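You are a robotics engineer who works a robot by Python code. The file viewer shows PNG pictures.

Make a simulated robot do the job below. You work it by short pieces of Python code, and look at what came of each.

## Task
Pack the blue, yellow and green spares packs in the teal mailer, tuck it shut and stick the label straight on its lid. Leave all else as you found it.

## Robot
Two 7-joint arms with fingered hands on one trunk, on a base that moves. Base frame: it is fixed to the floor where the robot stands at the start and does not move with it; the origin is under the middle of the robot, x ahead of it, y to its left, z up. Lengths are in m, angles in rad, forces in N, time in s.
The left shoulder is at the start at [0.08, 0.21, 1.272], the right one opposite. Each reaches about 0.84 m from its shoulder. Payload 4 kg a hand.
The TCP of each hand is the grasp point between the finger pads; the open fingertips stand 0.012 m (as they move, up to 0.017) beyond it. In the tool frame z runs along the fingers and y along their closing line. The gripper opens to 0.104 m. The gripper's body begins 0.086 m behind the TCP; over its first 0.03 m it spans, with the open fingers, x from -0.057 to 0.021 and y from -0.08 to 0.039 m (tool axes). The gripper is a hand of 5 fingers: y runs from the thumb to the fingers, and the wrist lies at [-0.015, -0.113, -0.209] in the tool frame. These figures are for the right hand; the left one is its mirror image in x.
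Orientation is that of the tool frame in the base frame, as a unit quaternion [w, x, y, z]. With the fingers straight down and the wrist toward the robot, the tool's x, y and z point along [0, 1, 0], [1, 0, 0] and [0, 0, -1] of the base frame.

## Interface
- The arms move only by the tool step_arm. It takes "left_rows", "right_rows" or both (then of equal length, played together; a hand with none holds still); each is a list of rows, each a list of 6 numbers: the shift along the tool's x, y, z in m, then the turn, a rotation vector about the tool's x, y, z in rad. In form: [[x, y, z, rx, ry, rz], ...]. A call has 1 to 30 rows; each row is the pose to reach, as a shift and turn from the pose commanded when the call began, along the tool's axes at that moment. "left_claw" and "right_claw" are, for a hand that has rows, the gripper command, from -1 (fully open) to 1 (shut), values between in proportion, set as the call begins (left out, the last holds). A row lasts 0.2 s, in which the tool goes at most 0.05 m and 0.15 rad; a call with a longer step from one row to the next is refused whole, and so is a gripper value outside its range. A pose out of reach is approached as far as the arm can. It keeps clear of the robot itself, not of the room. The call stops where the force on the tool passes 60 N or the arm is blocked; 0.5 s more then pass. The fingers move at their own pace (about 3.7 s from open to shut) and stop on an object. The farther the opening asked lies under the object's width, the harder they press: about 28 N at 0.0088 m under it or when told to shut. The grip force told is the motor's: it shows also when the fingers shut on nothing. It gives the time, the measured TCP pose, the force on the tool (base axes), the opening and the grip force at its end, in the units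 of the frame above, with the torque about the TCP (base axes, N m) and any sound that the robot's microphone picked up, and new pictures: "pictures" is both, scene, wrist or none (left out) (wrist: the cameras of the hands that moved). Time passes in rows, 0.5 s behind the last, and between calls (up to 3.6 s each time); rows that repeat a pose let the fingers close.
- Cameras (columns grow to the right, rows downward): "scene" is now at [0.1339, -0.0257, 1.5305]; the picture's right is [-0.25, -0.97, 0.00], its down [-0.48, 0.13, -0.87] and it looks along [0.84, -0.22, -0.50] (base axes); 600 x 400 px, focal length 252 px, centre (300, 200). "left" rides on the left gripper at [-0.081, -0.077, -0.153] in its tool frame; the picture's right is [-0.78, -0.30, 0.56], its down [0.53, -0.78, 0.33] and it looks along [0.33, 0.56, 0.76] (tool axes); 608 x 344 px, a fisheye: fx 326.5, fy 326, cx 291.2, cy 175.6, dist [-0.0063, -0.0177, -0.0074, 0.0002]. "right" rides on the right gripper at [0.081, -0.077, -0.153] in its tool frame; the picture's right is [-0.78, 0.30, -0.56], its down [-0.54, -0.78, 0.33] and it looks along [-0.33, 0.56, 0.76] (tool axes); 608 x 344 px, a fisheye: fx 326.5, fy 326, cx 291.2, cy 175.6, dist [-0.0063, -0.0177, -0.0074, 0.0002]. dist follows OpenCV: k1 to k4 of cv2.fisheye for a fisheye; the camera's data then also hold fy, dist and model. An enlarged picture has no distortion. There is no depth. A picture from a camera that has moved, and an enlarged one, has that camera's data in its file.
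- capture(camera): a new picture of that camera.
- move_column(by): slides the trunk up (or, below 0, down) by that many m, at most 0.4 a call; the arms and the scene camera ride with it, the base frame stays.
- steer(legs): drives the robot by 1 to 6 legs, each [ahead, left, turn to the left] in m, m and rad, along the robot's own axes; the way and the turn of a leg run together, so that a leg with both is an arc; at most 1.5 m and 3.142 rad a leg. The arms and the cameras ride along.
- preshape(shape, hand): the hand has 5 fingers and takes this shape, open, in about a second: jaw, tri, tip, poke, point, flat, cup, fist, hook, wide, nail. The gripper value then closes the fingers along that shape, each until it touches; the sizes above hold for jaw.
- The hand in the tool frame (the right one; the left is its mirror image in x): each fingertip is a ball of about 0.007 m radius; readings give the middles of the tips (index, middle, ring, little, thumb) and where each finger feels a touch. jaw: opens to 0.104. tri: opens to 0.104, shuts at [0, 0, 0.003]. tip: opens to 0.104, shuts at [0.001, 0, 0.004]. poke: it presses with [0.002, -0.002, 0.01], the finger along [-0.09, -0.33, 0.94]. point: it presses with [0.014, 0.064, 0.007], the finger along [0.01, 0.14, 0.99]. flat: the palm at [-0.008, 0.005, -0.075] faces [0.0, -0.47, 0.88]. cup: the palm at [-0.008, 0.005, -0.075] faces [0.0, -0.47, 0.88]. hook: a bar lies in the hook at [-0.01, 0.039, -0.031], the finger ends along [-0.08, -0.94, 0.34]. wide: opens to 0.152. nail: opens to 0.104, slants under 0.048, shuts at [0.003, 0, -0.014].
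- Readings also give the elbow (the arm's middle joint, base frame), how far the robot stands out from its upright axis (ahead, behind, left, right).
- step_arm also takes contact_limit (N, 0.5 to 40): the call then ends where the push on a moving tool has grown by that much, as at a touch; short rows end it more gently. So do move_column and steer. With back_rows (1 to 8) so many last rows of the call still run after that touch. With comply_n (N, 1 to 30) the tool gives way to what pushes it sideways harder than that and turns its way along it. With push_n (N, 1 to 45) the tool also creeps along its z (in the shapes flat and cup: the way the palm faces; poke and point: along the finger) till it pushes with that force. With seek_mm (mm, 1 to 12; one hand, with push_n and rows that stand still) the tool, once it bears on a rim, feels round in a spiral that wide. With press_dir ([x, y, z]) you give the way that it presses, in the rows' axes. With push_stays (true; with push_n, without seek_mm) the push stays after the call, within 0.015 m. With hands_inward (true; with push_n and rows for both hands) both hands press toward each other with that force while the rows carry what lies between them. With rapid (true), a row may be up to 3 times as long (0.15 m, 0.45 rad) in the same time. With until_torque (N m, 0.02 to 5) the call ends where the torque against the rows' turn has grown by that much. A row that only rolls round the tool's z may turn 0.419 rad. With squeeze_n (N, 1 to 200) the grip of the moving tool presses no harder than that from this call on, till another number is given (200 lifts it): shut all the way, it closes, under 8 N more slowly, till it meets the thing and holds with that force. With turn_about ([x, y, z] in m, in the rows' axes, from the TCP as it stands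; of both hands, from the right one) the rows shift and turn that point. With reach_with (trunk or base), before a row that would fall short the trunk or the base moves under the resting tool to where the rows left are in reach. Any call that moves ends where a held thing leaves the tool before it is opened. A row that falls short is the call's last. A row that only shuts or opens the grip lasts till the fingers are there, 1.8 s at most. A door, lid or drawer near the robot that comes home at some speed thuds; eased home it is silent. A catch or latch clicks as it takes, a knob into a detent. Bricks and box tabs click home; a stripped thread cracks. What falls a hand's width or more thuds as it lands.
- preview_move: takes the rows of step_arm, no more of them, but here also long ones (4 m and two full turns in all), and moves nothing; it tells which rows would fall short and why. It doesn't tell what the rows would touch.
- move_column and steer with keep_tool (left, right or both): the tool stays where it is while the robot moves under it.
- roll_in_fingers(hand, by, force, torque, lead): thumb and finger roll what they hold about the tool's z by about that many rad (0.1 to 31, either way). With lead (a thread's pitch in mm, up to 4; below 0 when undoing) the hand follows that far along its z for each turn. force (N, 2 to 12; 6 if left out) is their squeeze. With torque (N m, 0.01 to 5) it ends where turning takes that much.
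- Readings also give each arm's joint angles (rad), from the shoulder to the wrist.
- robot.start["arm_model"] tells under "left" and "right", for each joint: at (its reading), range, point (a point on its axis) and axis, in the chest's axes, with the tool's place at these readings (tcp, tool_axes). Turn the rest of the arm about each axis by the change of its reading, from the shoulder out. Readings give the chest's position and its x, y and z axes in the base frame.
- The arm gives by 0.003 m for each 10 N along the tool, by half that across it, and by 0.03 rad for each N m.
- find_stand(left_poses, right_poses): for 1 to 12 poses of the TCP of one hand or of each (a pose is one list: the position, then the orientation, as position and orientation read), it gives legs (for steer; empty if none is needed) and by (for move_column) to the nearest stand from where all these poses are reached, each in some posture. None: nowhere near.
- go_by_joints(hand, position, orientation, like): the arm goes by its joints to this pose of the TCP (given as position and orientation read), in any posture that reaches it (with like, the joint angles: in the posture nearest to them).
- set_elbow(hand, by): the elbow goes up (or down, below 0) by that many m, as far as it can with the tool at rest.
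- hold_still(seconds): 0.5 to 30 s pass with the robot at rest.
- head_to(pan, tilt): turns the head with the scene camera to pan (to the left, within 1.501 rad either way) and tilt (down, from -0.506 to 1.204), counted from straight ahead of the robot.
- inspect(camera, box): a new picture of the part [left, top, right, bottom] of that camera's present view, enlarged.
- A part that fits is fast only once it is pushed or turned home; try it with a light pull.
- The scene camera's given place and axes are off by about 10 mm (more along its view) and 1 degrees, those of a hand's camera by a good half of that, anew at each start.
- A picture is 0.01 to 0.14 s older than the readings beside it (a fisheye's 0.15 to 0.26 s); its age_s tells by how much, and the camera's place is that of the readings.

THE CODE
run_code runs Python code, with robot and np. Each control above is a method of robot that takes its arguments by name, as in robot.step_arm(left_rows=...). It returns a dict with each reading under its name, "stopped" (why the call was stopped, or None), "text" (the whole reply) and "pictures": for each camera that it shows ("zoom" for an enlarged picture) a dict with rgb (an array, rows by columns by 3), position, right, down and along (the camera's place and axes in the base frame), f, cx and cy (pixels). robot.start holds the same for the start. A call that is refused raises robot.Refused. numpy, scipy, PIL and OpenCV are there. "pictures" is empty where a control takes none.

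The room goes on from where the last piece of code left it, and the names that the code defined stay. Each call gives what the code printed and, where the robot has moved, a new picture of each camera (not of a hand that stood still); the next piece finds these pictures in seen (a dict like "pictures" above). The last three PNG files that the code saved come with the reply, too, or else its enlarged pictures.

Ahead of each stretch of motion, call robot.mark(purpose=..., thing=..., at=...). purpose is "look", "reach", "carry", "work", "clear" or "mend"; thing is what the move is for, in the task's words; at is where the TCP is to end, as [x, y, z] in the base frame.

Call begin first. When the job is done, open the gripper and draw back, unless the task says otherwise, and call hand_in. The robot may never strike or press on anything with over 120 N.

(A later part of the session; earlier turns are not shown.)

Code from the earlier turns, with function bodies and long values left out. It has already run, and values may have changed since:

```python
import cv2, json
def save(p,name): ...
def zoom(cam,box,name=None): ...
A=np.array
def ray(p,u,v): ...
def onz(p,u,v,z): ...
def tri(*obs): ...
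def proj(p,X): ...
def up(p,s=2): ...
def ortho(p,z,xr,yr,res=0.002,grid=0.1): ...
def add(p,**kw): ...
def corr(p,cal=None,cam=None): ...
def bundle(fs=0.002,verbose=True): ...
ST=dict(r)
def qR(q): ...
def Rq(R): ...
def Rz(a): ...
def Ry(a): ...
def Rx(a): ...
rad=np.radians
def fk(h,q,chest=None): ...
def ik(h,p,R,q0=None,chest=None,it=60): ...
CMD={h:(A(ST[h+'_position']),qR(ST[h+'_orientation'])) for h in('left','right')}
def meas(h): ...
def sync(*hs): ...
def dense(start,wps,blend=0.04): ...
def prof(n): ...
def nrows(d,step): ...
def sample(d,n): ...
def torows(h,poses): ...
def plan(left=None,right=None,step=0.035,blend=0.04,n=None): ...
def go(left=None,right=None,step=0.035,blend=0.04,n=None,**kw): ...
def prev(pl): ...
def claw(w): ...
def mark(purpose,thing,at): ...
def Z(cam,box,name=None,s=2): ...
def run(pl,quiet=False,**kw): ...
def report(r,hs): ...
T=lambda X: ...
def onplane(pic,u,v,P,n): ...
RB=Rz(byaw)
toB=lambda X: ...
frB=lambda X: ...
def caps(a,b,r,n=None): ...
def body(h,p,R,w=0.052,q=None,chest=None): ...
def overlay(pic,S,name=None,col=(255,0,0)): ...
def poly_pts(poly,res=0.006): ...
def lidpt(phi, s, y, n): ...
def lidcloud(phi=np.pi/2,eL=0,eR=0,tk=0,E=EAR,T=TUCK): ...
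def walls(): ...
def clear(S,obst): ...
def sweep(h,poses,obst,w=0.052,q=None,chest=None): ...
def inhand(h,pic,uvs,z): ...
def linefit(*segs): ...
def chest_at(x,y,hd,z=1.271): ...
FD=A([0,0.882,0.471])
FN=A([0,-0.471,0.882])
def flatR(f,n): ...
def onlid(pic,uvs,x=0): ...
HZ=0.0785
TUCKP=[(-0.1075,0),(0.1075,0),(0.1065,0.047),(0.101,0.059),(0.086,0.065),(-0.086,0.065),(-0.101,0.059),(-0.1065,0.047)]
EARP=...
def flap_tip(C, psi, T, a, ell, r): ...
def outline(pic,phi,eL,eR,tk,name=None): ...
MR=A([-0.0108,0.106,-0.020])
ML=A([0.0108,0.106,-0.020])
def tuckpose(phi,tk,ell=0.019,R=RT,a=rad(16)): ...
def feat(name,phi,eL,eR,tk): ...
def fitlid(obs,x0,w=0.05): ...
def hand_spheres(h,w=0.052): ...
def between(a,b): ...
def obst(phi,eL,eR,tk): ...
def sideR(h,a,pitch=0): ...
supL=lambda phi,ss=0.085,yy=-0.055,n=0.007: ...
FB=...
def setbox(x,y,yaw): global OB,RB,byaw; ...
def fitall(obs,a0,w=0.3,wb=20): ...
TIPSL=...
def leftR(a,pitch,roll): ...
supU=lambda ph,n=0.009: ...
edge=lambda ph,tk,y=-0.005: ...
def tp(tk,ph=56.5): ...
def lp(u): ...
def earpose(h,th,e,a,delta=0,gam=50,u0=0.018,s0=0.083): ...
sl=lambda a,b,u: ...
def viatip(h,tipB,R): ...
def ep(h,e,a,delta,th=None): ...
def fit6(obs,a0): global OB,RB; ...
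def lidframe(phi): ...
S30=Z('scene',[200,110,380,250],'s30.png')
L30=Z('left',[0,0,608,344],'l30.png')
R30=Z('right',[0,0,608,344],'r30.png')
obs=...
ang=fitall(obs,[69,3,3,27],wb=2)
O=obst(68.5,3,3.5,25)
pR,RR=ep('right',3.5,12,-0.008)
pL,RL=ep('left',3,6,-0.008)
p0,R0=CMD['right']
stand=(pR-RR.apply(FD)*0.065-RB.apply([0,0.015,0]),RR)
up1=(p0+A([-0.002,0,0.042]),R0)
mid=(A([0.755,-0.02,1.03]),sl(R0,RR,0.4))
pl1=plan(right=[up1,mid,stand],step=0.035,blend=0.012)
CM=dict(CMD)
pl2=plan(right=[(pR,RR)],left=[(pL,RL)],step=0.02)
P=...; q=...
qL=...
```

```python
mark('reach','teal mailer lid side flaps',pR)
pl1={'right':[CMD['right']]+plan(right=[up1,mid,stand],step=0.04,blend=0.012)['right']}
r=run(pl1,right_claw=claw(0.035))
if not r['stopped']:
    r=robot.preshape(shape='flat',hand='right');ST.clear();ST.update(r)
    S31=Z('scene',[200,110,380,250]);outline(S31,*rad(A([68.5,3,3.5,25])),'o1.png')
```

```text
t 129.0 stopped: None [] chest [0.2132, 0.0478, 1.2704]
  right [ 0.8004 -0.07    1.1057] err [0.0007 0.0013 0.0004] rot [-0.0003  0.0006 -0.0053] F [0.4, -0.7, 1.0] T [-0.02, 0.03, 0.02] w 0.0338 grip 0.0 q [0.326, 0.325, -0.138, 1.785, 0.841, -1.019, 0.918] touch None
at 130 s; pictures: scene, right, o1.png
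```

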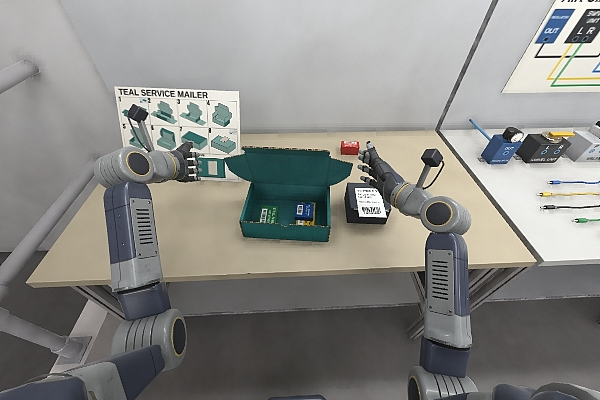

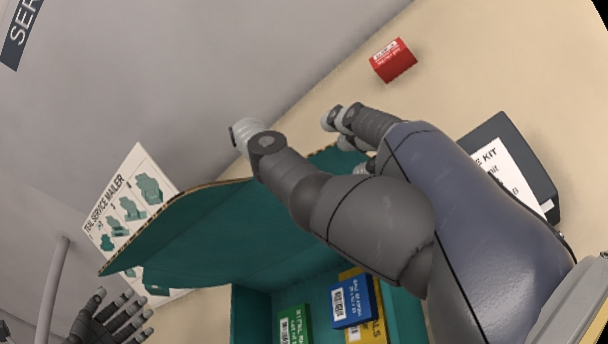

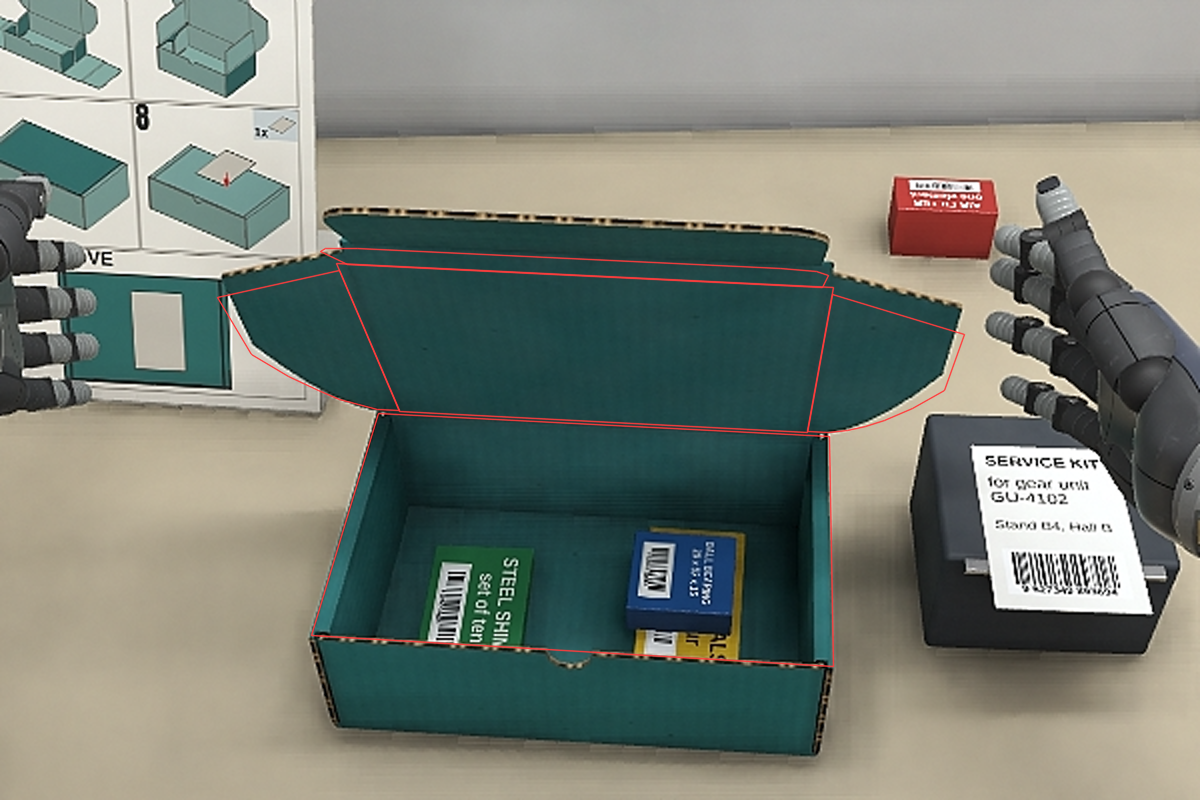

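```python
S31=Z('scene',[200,110,380,250],'s31.png')
L31=Z('left',[250,130,480,344],'l31.png')
obs=[(S31,'earLtip',222,277),(S31,'earRtip',962,306),(S31,'earR2',942,376),(S31,'edge',600,219),(S31,'FLtop',321,638),(S31,'FLbot',339,727),(S31,'BLtop',377,415),(S31,'BRtop',830,439),(S31,'FRbot',816,753),(S31,'FRtop',824,667),(S31,'notchL',546,652),(S31,'notchR',594,655)]
ang=fitall(obs,[78,3,3.5,25],wb=2)
outline(S31,*ang,'o1.png');outline(L31,*ang,'o3.png')
print(ST['right_fingertips'],ST['right_gripper_width'])
```

```text
phi,eL,eR,tk [76.7558  8.0319  4.9081 34.0648] box [0.9137 0.0684 0.879 ] -4.643400203760253 res [-0.6 -0.1  1.1 -0.5  1.2  0.6 -0.  -1.5 -0.5  0.1  0.9 -0.3 -1.1 -1.6 -2.4 -0.3  3.1  0.9 -0.9  0.9 -0.2 -0.1 -0.6]
[[0.0105, 0.0916, -0.0205], [-0.011, 0.1045, -0.0173], [-0.0318, 0.091, -0.0172], [-0.0527, 0.0688, -0.0299], [0.0453, 0.0529, -0.0453]] 0.0961
at 130 s; pictures: l31.png, o1.png, o3.png
```

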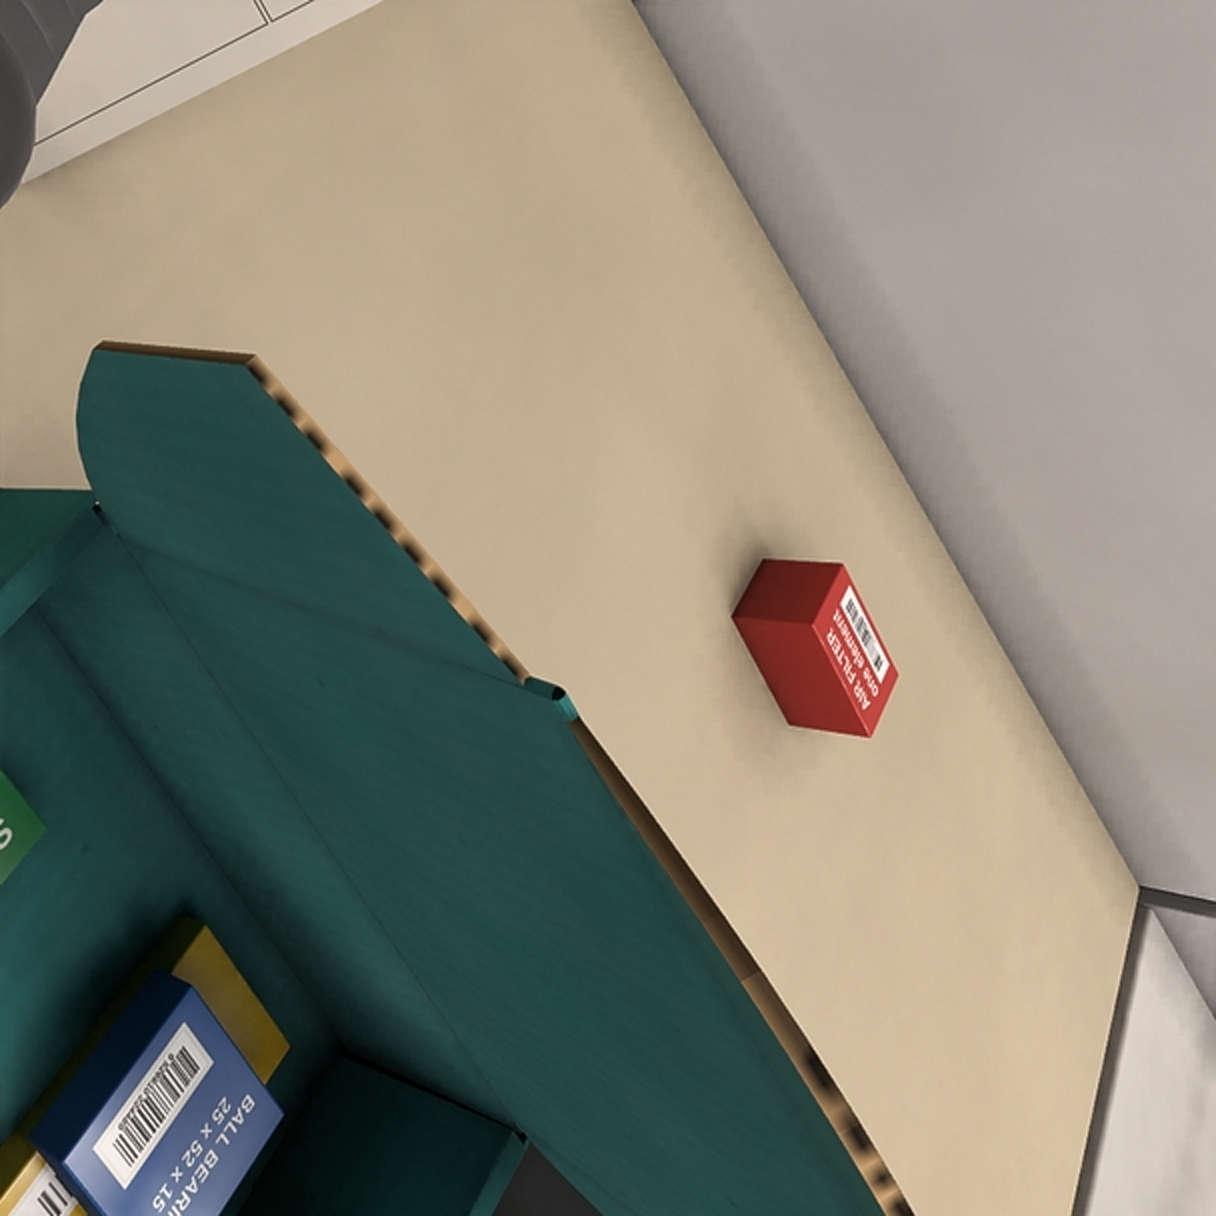

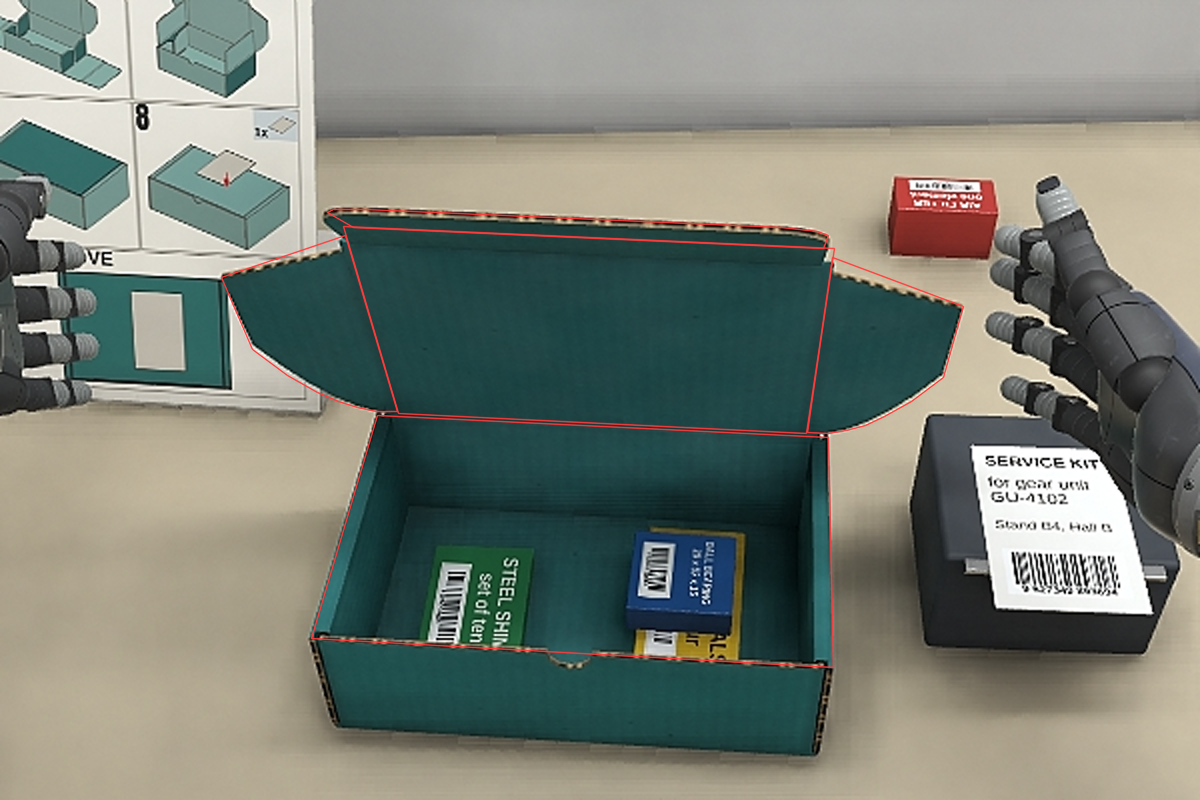

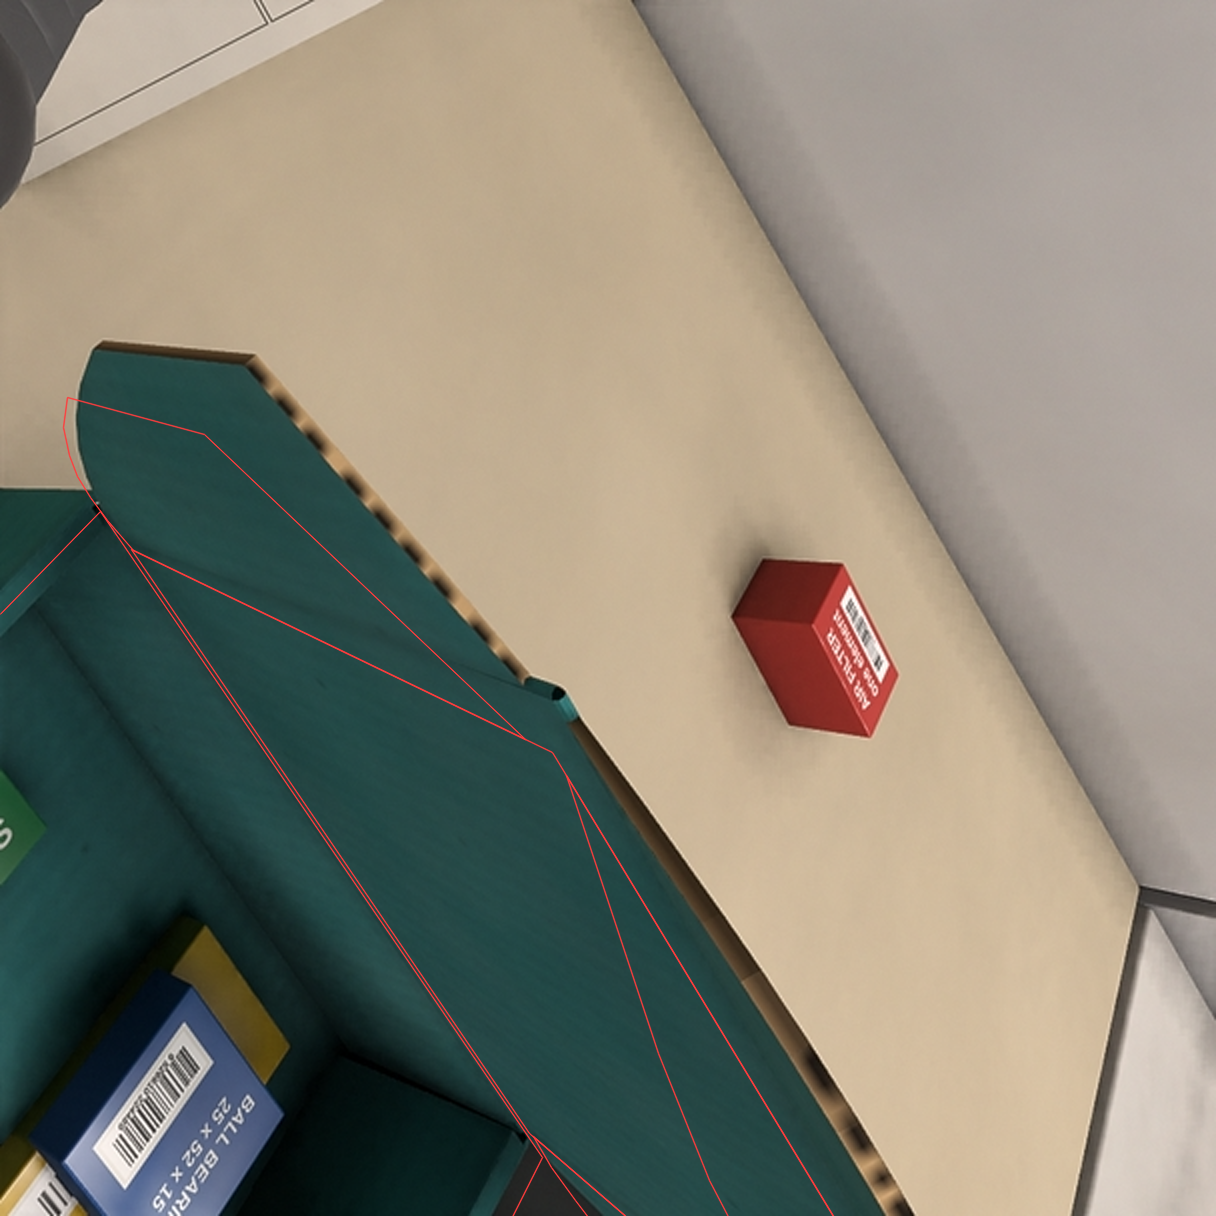

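```python
setbox(0.9145,0.068,rad(-4.7));WALLS=walls()
pR,RR=ep('right',3.5,11,-0.008);pL,RL=ep('left',3,6,-0.008)
r=go(right=[(pR,RR)],left=[(pL,RL)],step=0.022)
S32=Z('scene',[200,110,380,250],'s32.png')
L32=Z('left',[200,90,480,344]);R32=Z('right',[130,60,430,344])
a0=rad(A([68.5,3,3.5,25]))
outline(S32,*a0,'o1.png');outline(L32,*a0,'o2.png');outline(R32,*a0,'o3.png')
```

```text
t 132.6 stopped: None [] chest [0.2136, 0.0477, 1.2704]
  left [0.8896 0.194  1.0933] err [-0.0006 -0.0005  0.001 ] rot [ 0.0004 -0.0011  0.0001] F [0.8, -0.1, -0.3] T [-0.02, -0.01, 0.0] w 0.0961 grip 0.1 q [0.15, 0.644, 0.063, 1.244, 1.019, -1.009, 0.618] touch None
  right [ 0.8656 -0.0489  1.0907] err [0.0011 0.0021 0.0006] rot [ 0.0001  0.0009 -0.0038] F [-0.4, 0.7, 0.3] T [-0.01, -0.01, -0.02] w 0.0 grip 0.1 q [0.237, 0.469, -0.157, 1.524, 0.826, -0.86, 0.911] touch None
at 133 s; pictures: scene, right, left, o1.png, o2.png, o3.png
```

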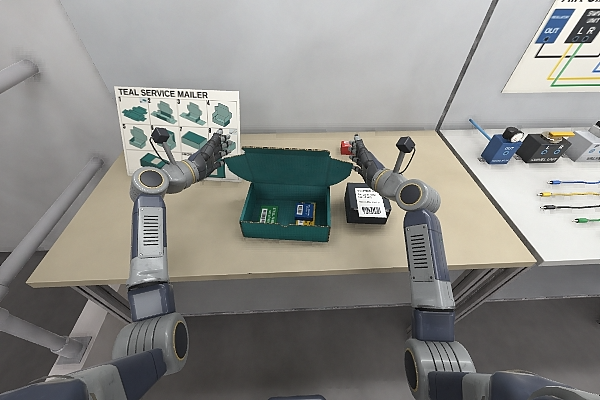

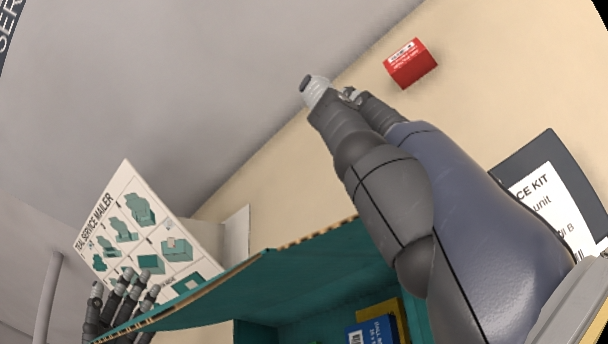

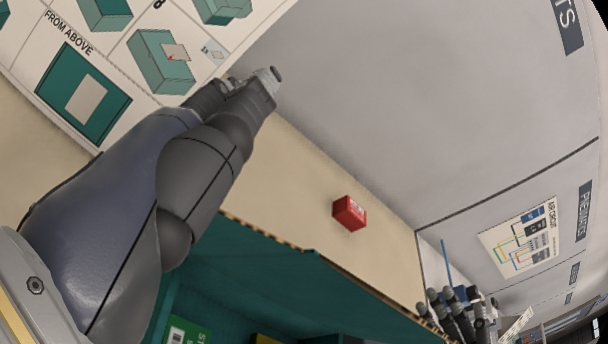

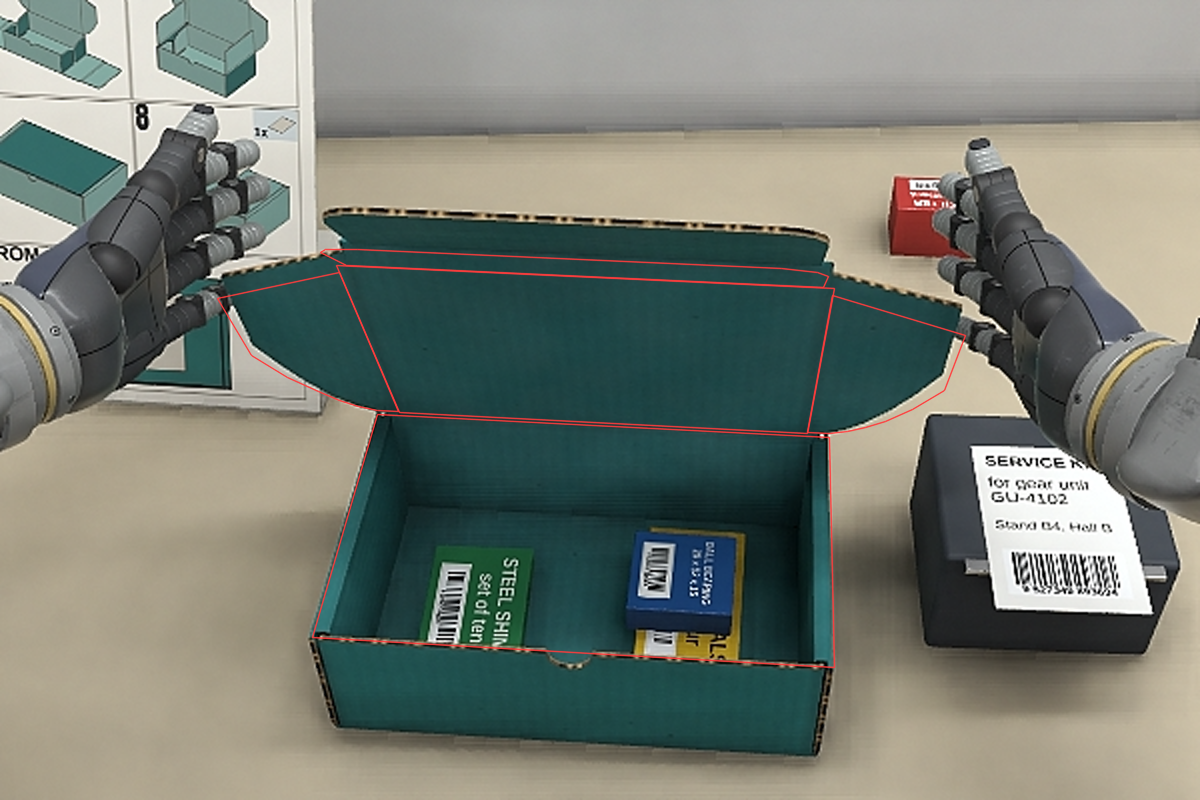

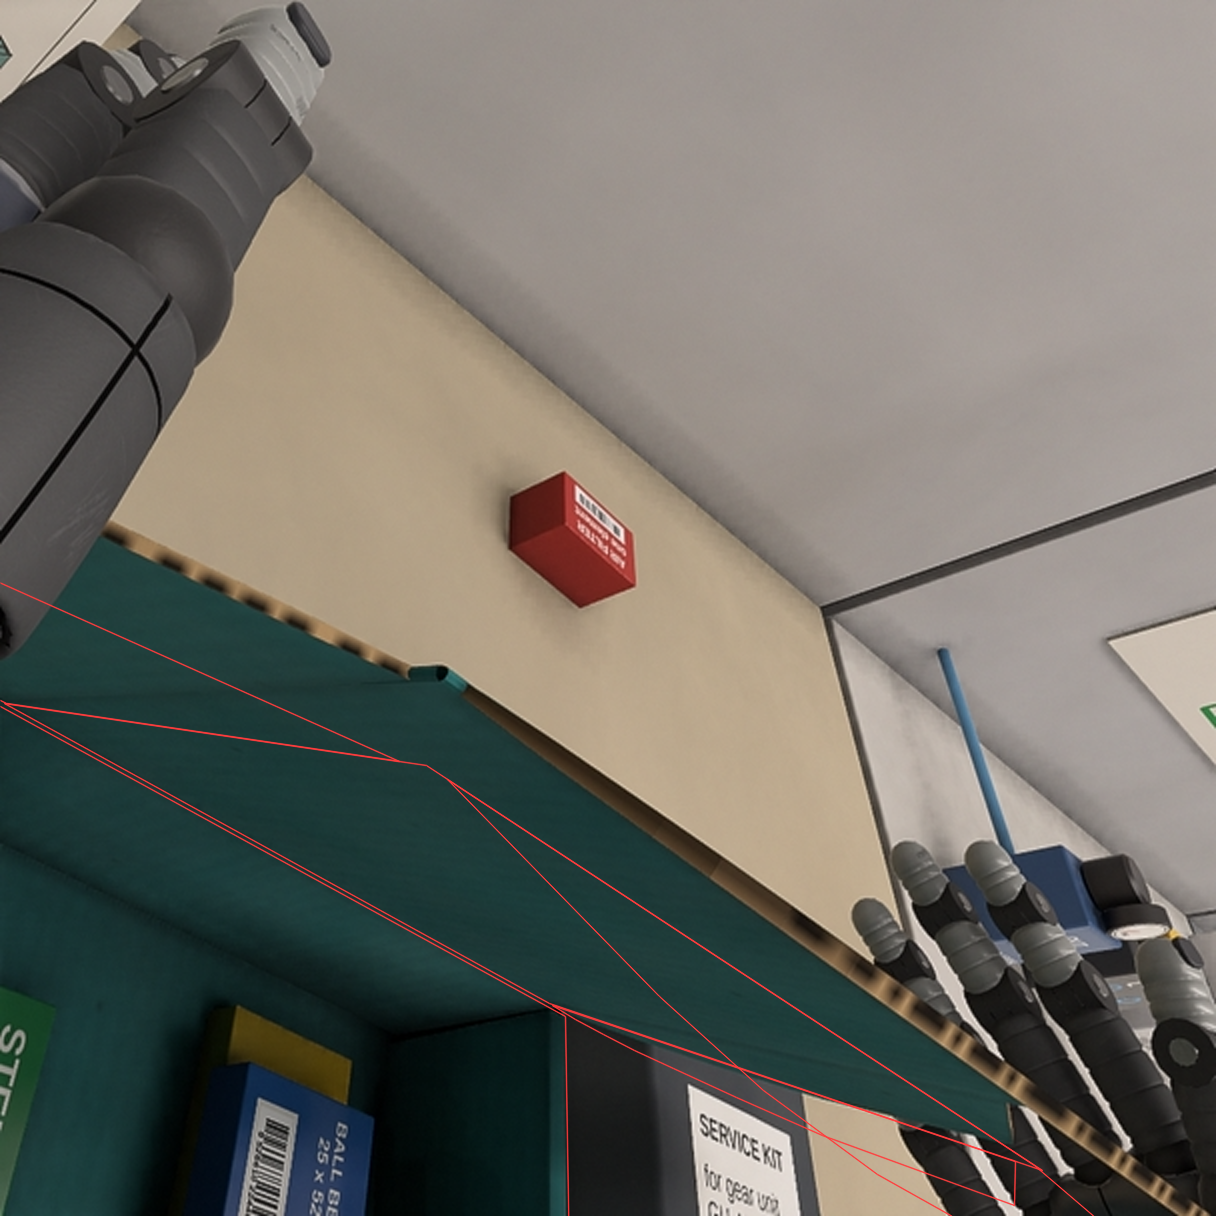

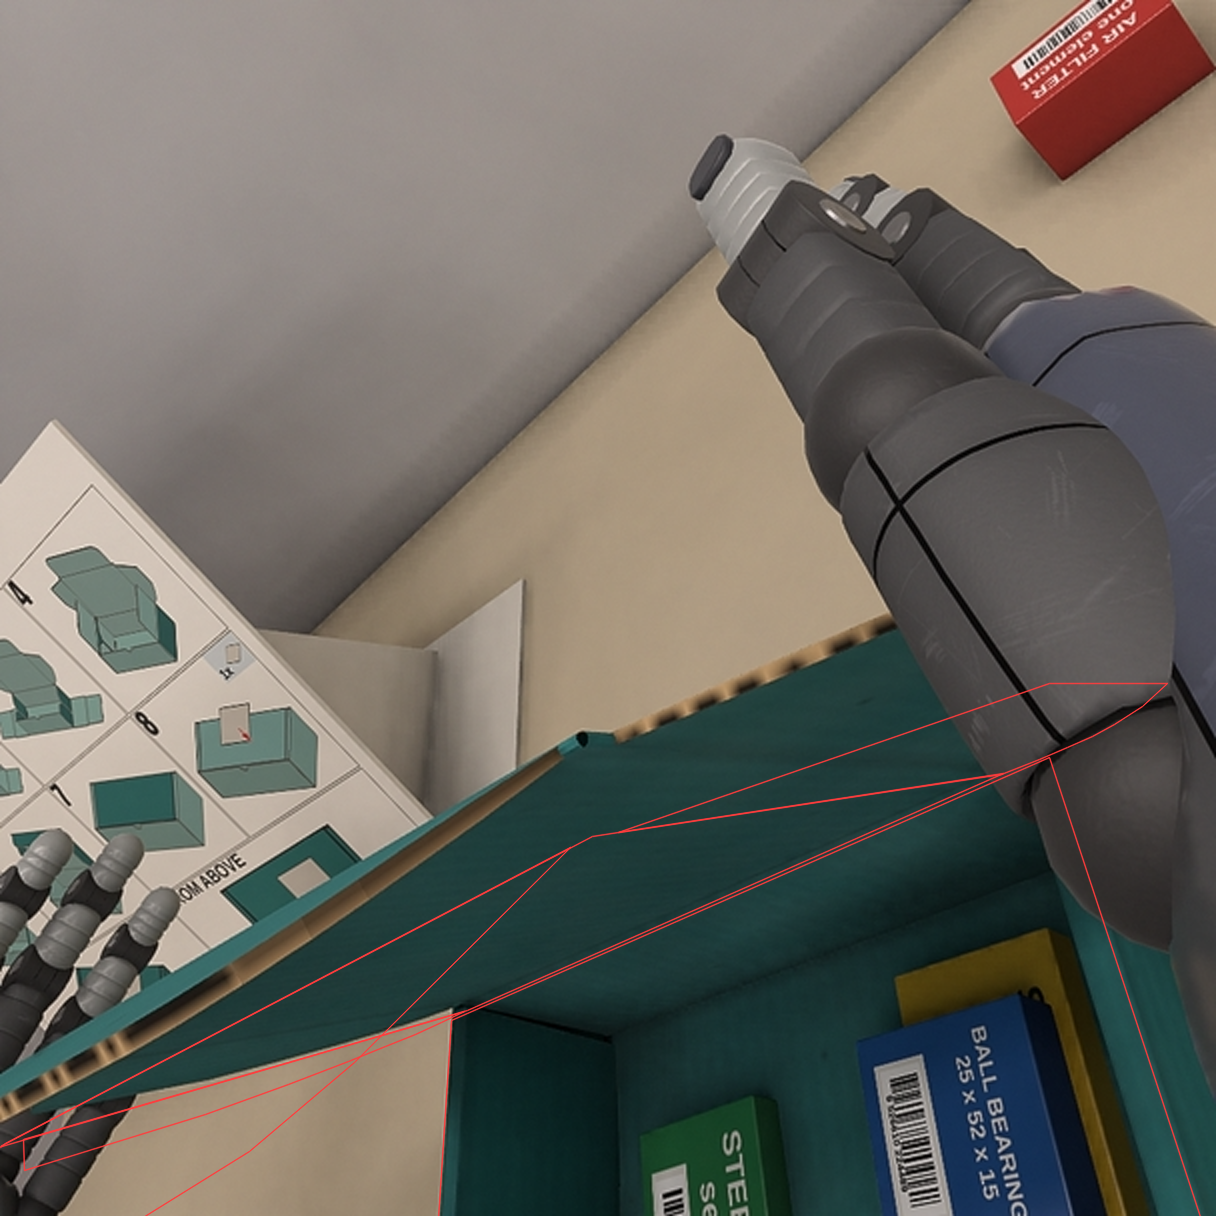

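```python
obs=[(S32,'earLtip',222,277),(S32,'earRtip',962,306),(S32,'earR2',942,376),(S32,'edge',600,219),(S32,'FLtop',321,638),(S32,'FLbot',339,727),(S32,'BLtop',377,415),(S32,'BRtop',830,439),(S32,'FRbot',816,753),(S32,'FRtop',824,667),(S32,'notchL',546,652),(S32,'notchR',594,655),(S32,'lidR',832,263),
(L32,'lidL',442,673),(R32,'lidR',583,741),(L32,'earRtip',1009,1106),(L32,'earR2',1010,1137),(L31,'earLtip',252,358),(L31,'earL2',98,344),(L31,'lidL',558,694),(R32,'BLtop',452,1009),(L32,'BRtop',566,1012)]
ang=fitall(obs,[75,3,3.5,25],wb=2)
outline(S32,*ang,'o1.png');outline(L31,*ang,'o2.png');outline(R32,*ang,'o3.png')
print(ST['right_fingertips'],ST['right_gripper_width'],ST['left_fingertips'])
```

```text
phi,eL,eR,tk [75.5695 -0.4607 -1.9024 30.5947] box [0.9138 0.0677 0.879 ] -5.946939770477529 res [  3.4 -16.2   1.8  -3.6   2.4  -4.1  -0.   -6.1  -5.3  -4.2  -3.9   1.9  -4.5  -0.3   1.2  -5.9   7.3  -5.2   3.4  -5.   -1.   -6.2  -0.5   1.1  -6.   10.8
 -20.1 -13.3  -2.3   6.8  17.9 -97.9 -19.   -1.1  15.3   7.4   7.2  -6.   30.3  -0.    1.8   0.    7.2]
[[0.0124, 0.0958, -0.0245], [-0.0114, 0.1062, -0.0194], [-0.0332, 0.098, -0.0234], [-0.0549, 0.0751, -0.0364], [0.0407, 0.0565, -0.0465]] 0.0 [[-0.0123, 0.0961, -0.0253], [0.0113, 0.1054, -0.0201], [0.0329, 0.0969, -0.0234], [0.0561, 0.0767, -0.0356], [-0.0398, 0.0565, -0.047]]
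at 133 s; pictures: o1.png, o2.png, o3.png
```

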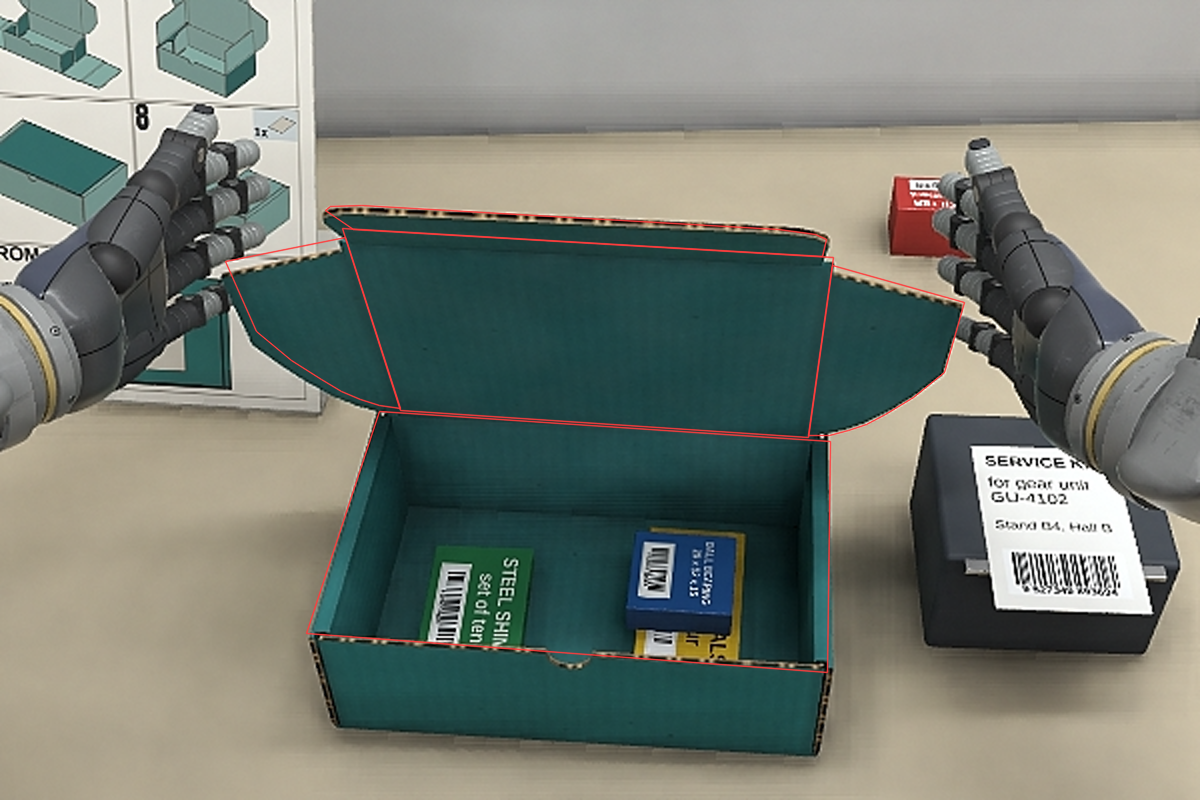

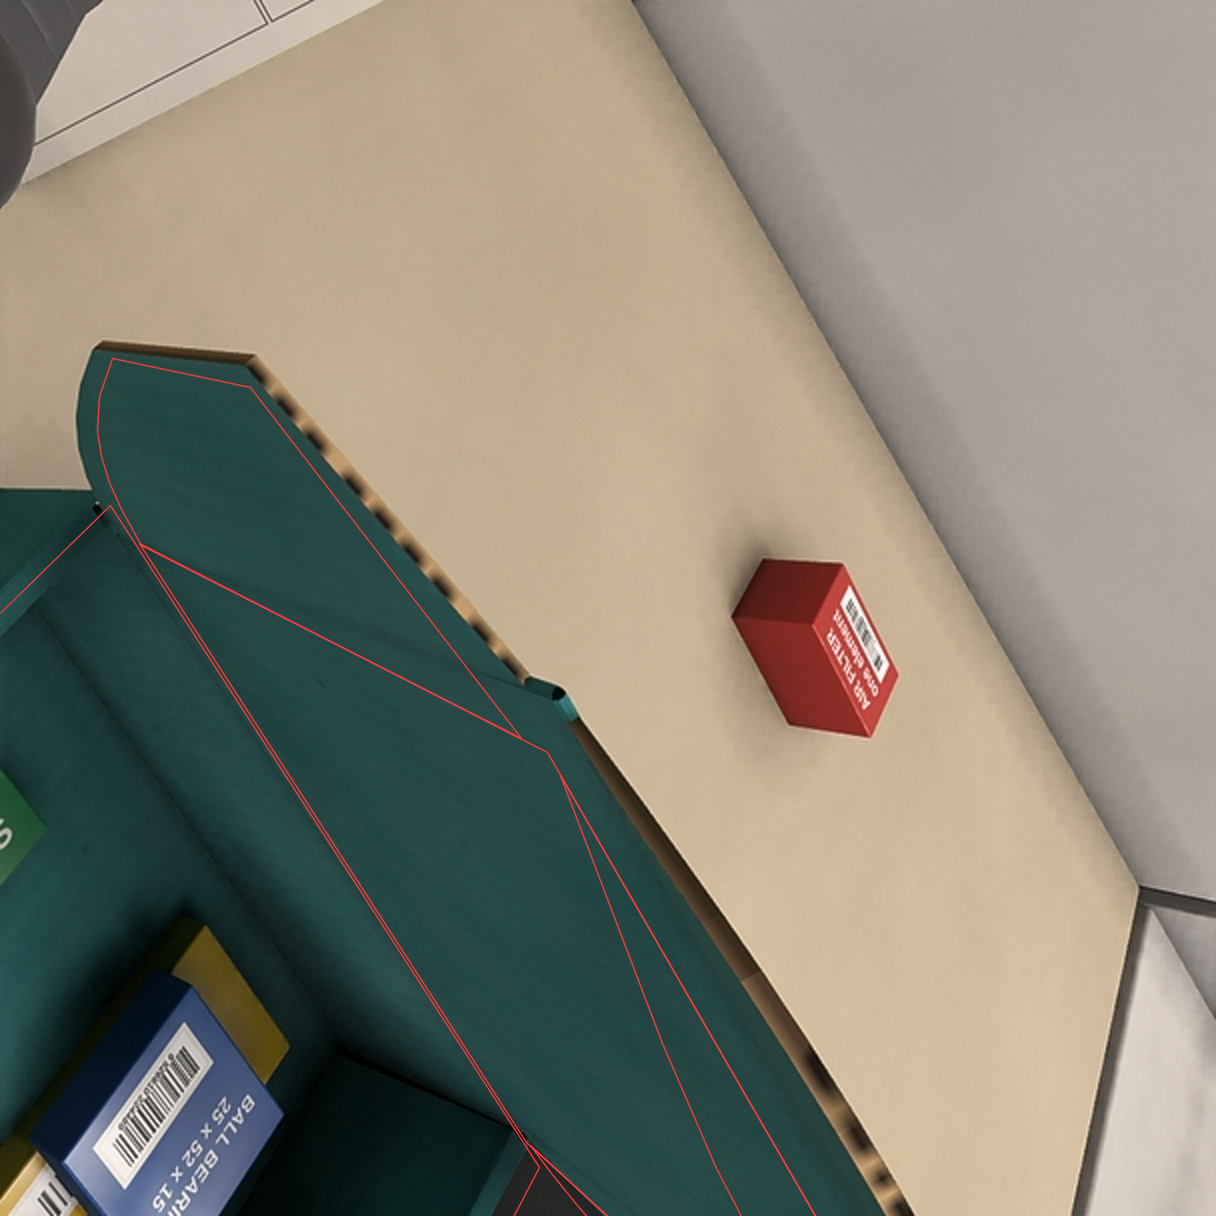

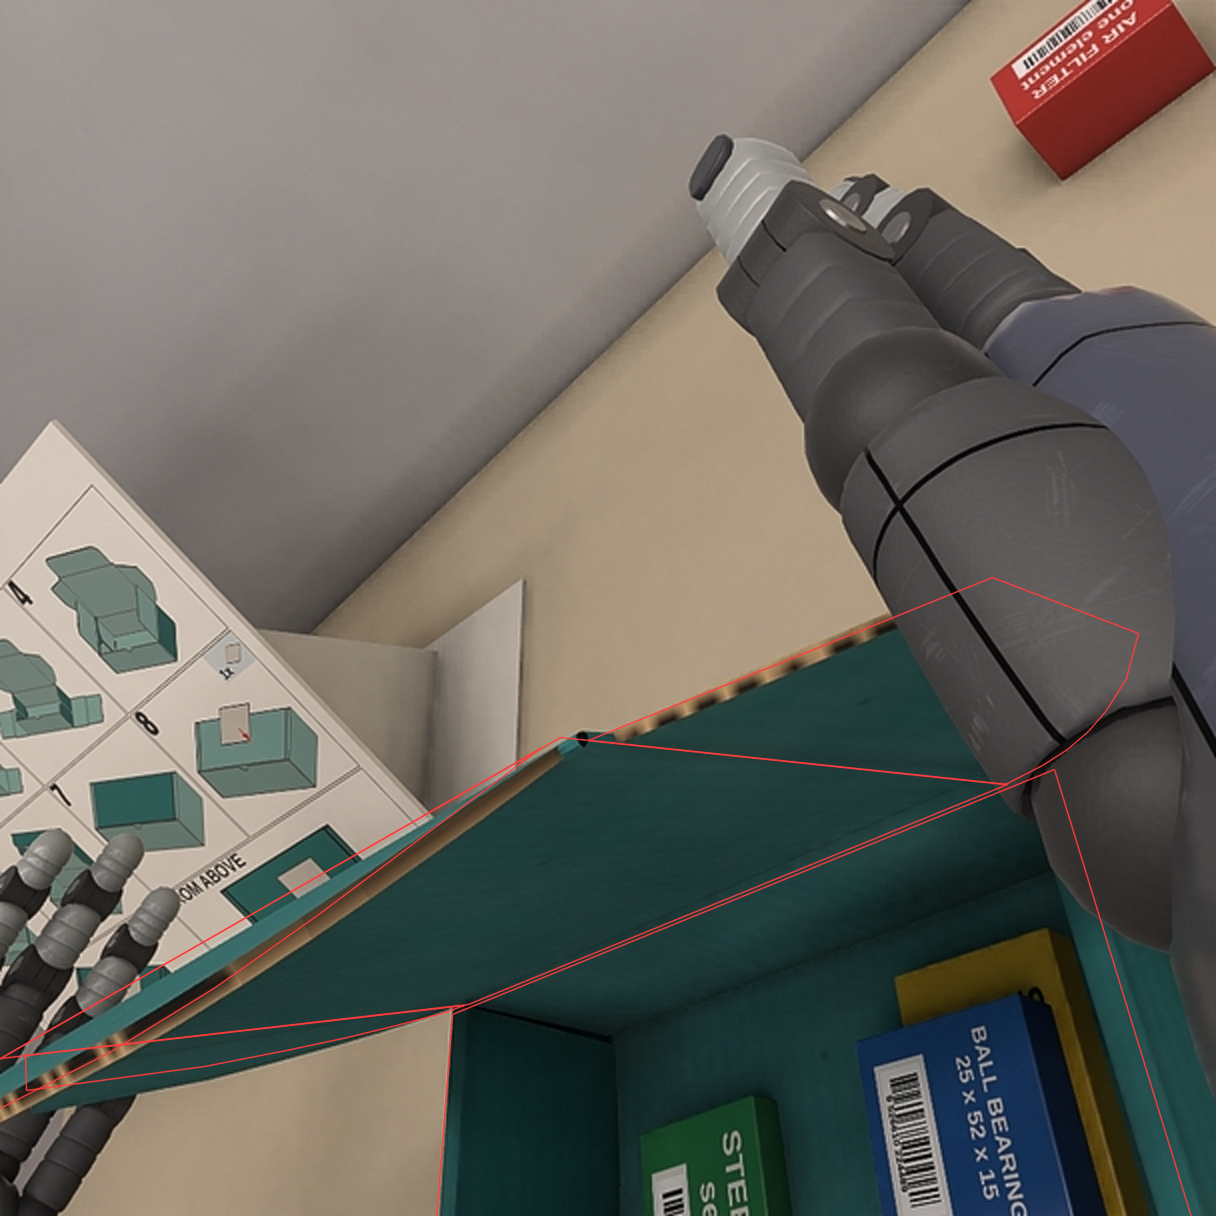

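```python
obs=[o for o in obs if o[0] is not L31 and not(o[0] is L32 and o[1].startswith('ear'))]+[(L32,'earRtip',1010,1137)]
setbox(0.9145,0.068,rad(-4.7))
ang=fitall(obs,[75,3,3.5,25],wb=2)
def earplot(h,poses_e,th,name=None):
    # look along y at the ear edge & fingers in lid coordinates (n right, s up)
    ims=[]
    for (p,R),e in poses_e:
        ph=rad(90-th);S=body(h,p,R,'flat');Pb=toB(S[:,:3]);x,z=Pb[:,0],Pb[:,2]-HZ
        s=-x*np.cos(ph)+z*np.sin(ph);n=-x*np.sin(ph)-z*np.cos(ph)
        im=np.full((480,480,3),255,np.uint8);f=lambda n,s:(int(200+n*2000),int(460-s*2000))
        for a,b,r_ in zip(n,s,S[:,3]):cv2.circle(im,f(a,b),int(r_*2000),(170,170,170),-1)
        cv2.polylines(im,[A([f(d*np.sin(rad(e)),s_) for d,s_ in EARP])],True,(0,120,110),2)
        cv2.line(im,f(0.0635*np.sin(rad(e)),0.066),f(0.0635*np.sin(rad(e)),0.123),(255,0,0),3)
        ims.append(im)
    im=np.hstack(ims)
    if name:save(im,name)
    return im
th=90-np.degrees(ang[0])
im1=earplot('right',[(meas('right'),3),(ep('right',3,11,0,th),3),(ep('right',88,3,0,th),88)],th)
im2=earplot('right',[(earpose('right',th,3,11,0,28,-0.015,0.075),3),(earpose('right',th,45,11,0,28,-0.015,0.075),45),(earpose('right',th,88,3,0,28,-0.015,0.075),88)],th)
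save(np.vstack([im1,im2]),'ep.png')
```

```text
phi,eL,eR,tk [73.6656  2.5646 -0.1981 25.872 ] box [0.915  0.0682 0.879 ] -4.664600965904046 res [-1.1 -0.2  1.7  0.   1.6 -4.  -0.  -1.  -2.3  0.6 -0.9  0.2 -2.5 -1.4 -3.7 -0.2  1.4  1.  -2.6  1.3 -2.   0.2 -2.4  1.5 -1.9  6.6  1.1 -8.7  3.  -0.8  4.8
 -0.6  0.2  3.7  3. ]
at 133 s; pictures: ep.png
```

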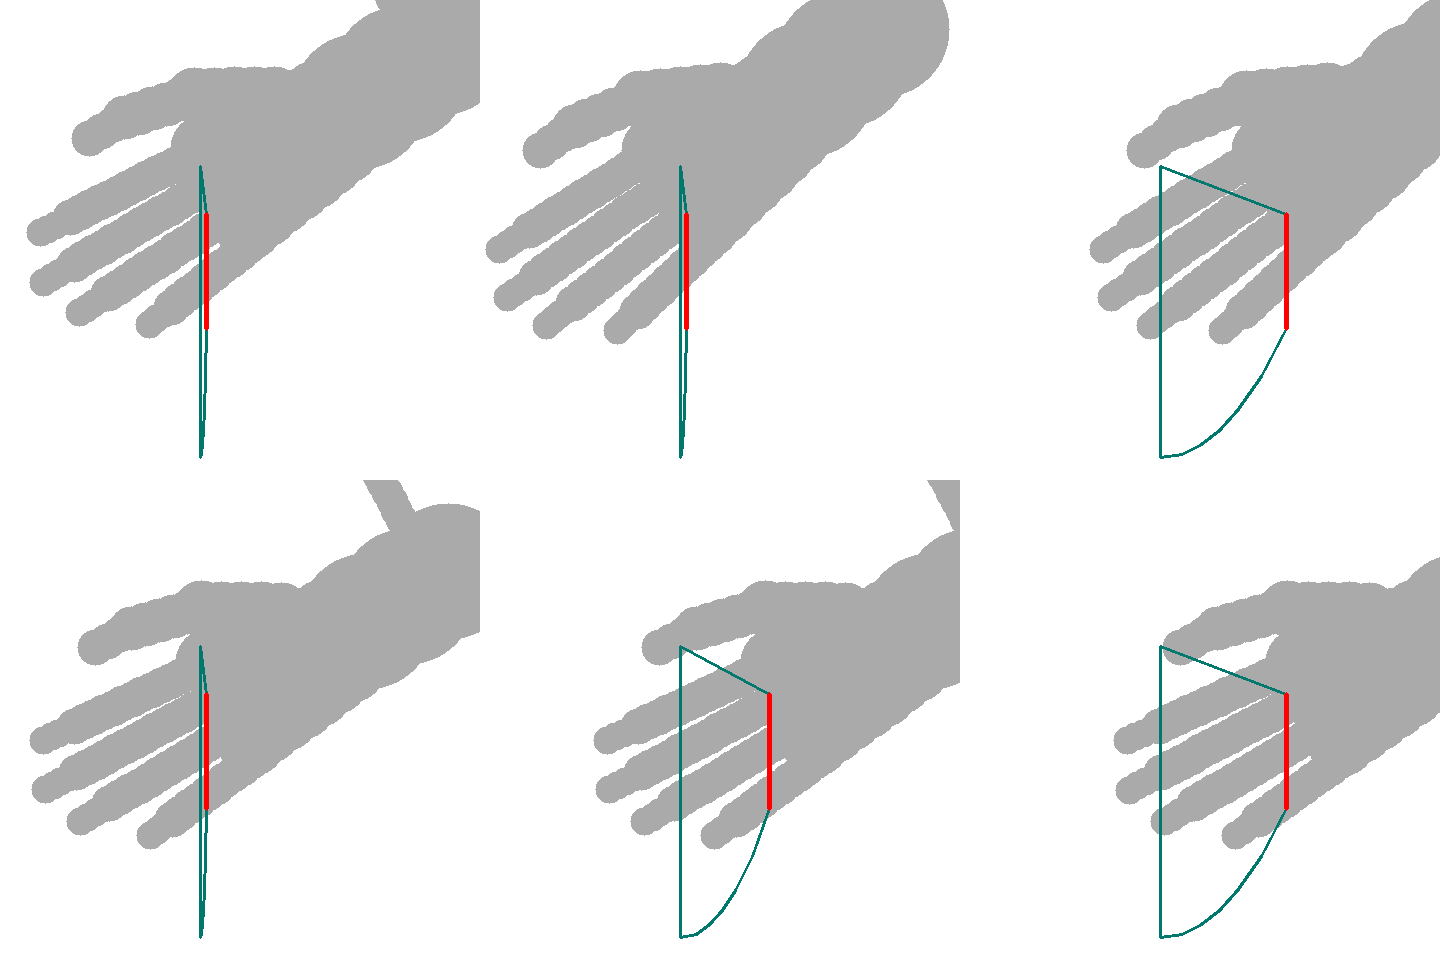

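```python
setbox(0.915,0.0682,rad(-4.7));WALLS=walls();TH=16.3
def ep(h,e,a,delta,th=None):return earpose(h,TH if th is None else th,e,a,delta-0.0012,gam=30,u0=-0.021,s0=0.085)
wl=[ep('left',2.6,9,0.002),ep('left',7,9,0.004,19)];wr=[ep('right',0,7,0.002),ep('right',4,7,0.004,19)]
mark('work','teal mailer lid side flaps',wl[-1][0])
r=go(left=wl,right=wr,step=0.005,blend=0.002)
print(ST['left_fingertips'],ST['right_fingertips'])
S33=Z('scene',[200,110,380,250],'s33.png')
L33=Z('left',[200,90,480,344]);R33=Z('right',[130,60,430,344])
a0=rad(A([71,7,4,26]))
outline(S33,*a0,'o1.png');outline(L33,*a0,'o2.png');outline(R33,*a0,'o3.png')
```

```text
t 135.0 stopped: None [] chest [0.2135, 0.0478, 1.2704]
  left [0.8819 0.1822 1.0866] err [ 0.0001 -0.0011 -0.0005] rot [ 0.0009 -0.0019  0.0001] F [-0.7, -0.3, 0.5] T [0.01, 0.04, 0.01] w 0.0961 grip 0.0 q [0.141, 0.623, 0.068, 1.234, 1.091, -1.011, 0.515] touch None
  right [ 0.869  -0.0407  1.0887] err [ 0.0005  0.0003 -0.0002] rot [ 0.0022  0.0001 -0.0035] F [-0.2, 0.4, 0.4] T [0.01, 0.01, -0.01] w 0.0 grip 0.0 q [0.188, 0.424, -0.154, 1.532, 0.784, -0.728, 0.949] touch None
[[-0.0123, 0.0961, -0.0253], [0.0113, 0.1054, -0.0201], [0.0329, 0.0969, -0.0234], [0.0561, 0.0767, -0.0356], [-0.0398, 0.0565, -0.047]] [[0.0124, 0.0958, -0.0245], [-0.0114, 0.1062, -0.0194], [-0.0332, 0.098, -0.0234], [-0.0549, 0.0751, -0.0364], [0.0407, 0.0565, -0.0465]]
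at 135 s; pictures: scene, right, left, o1.png, o2.png, o3.png
```

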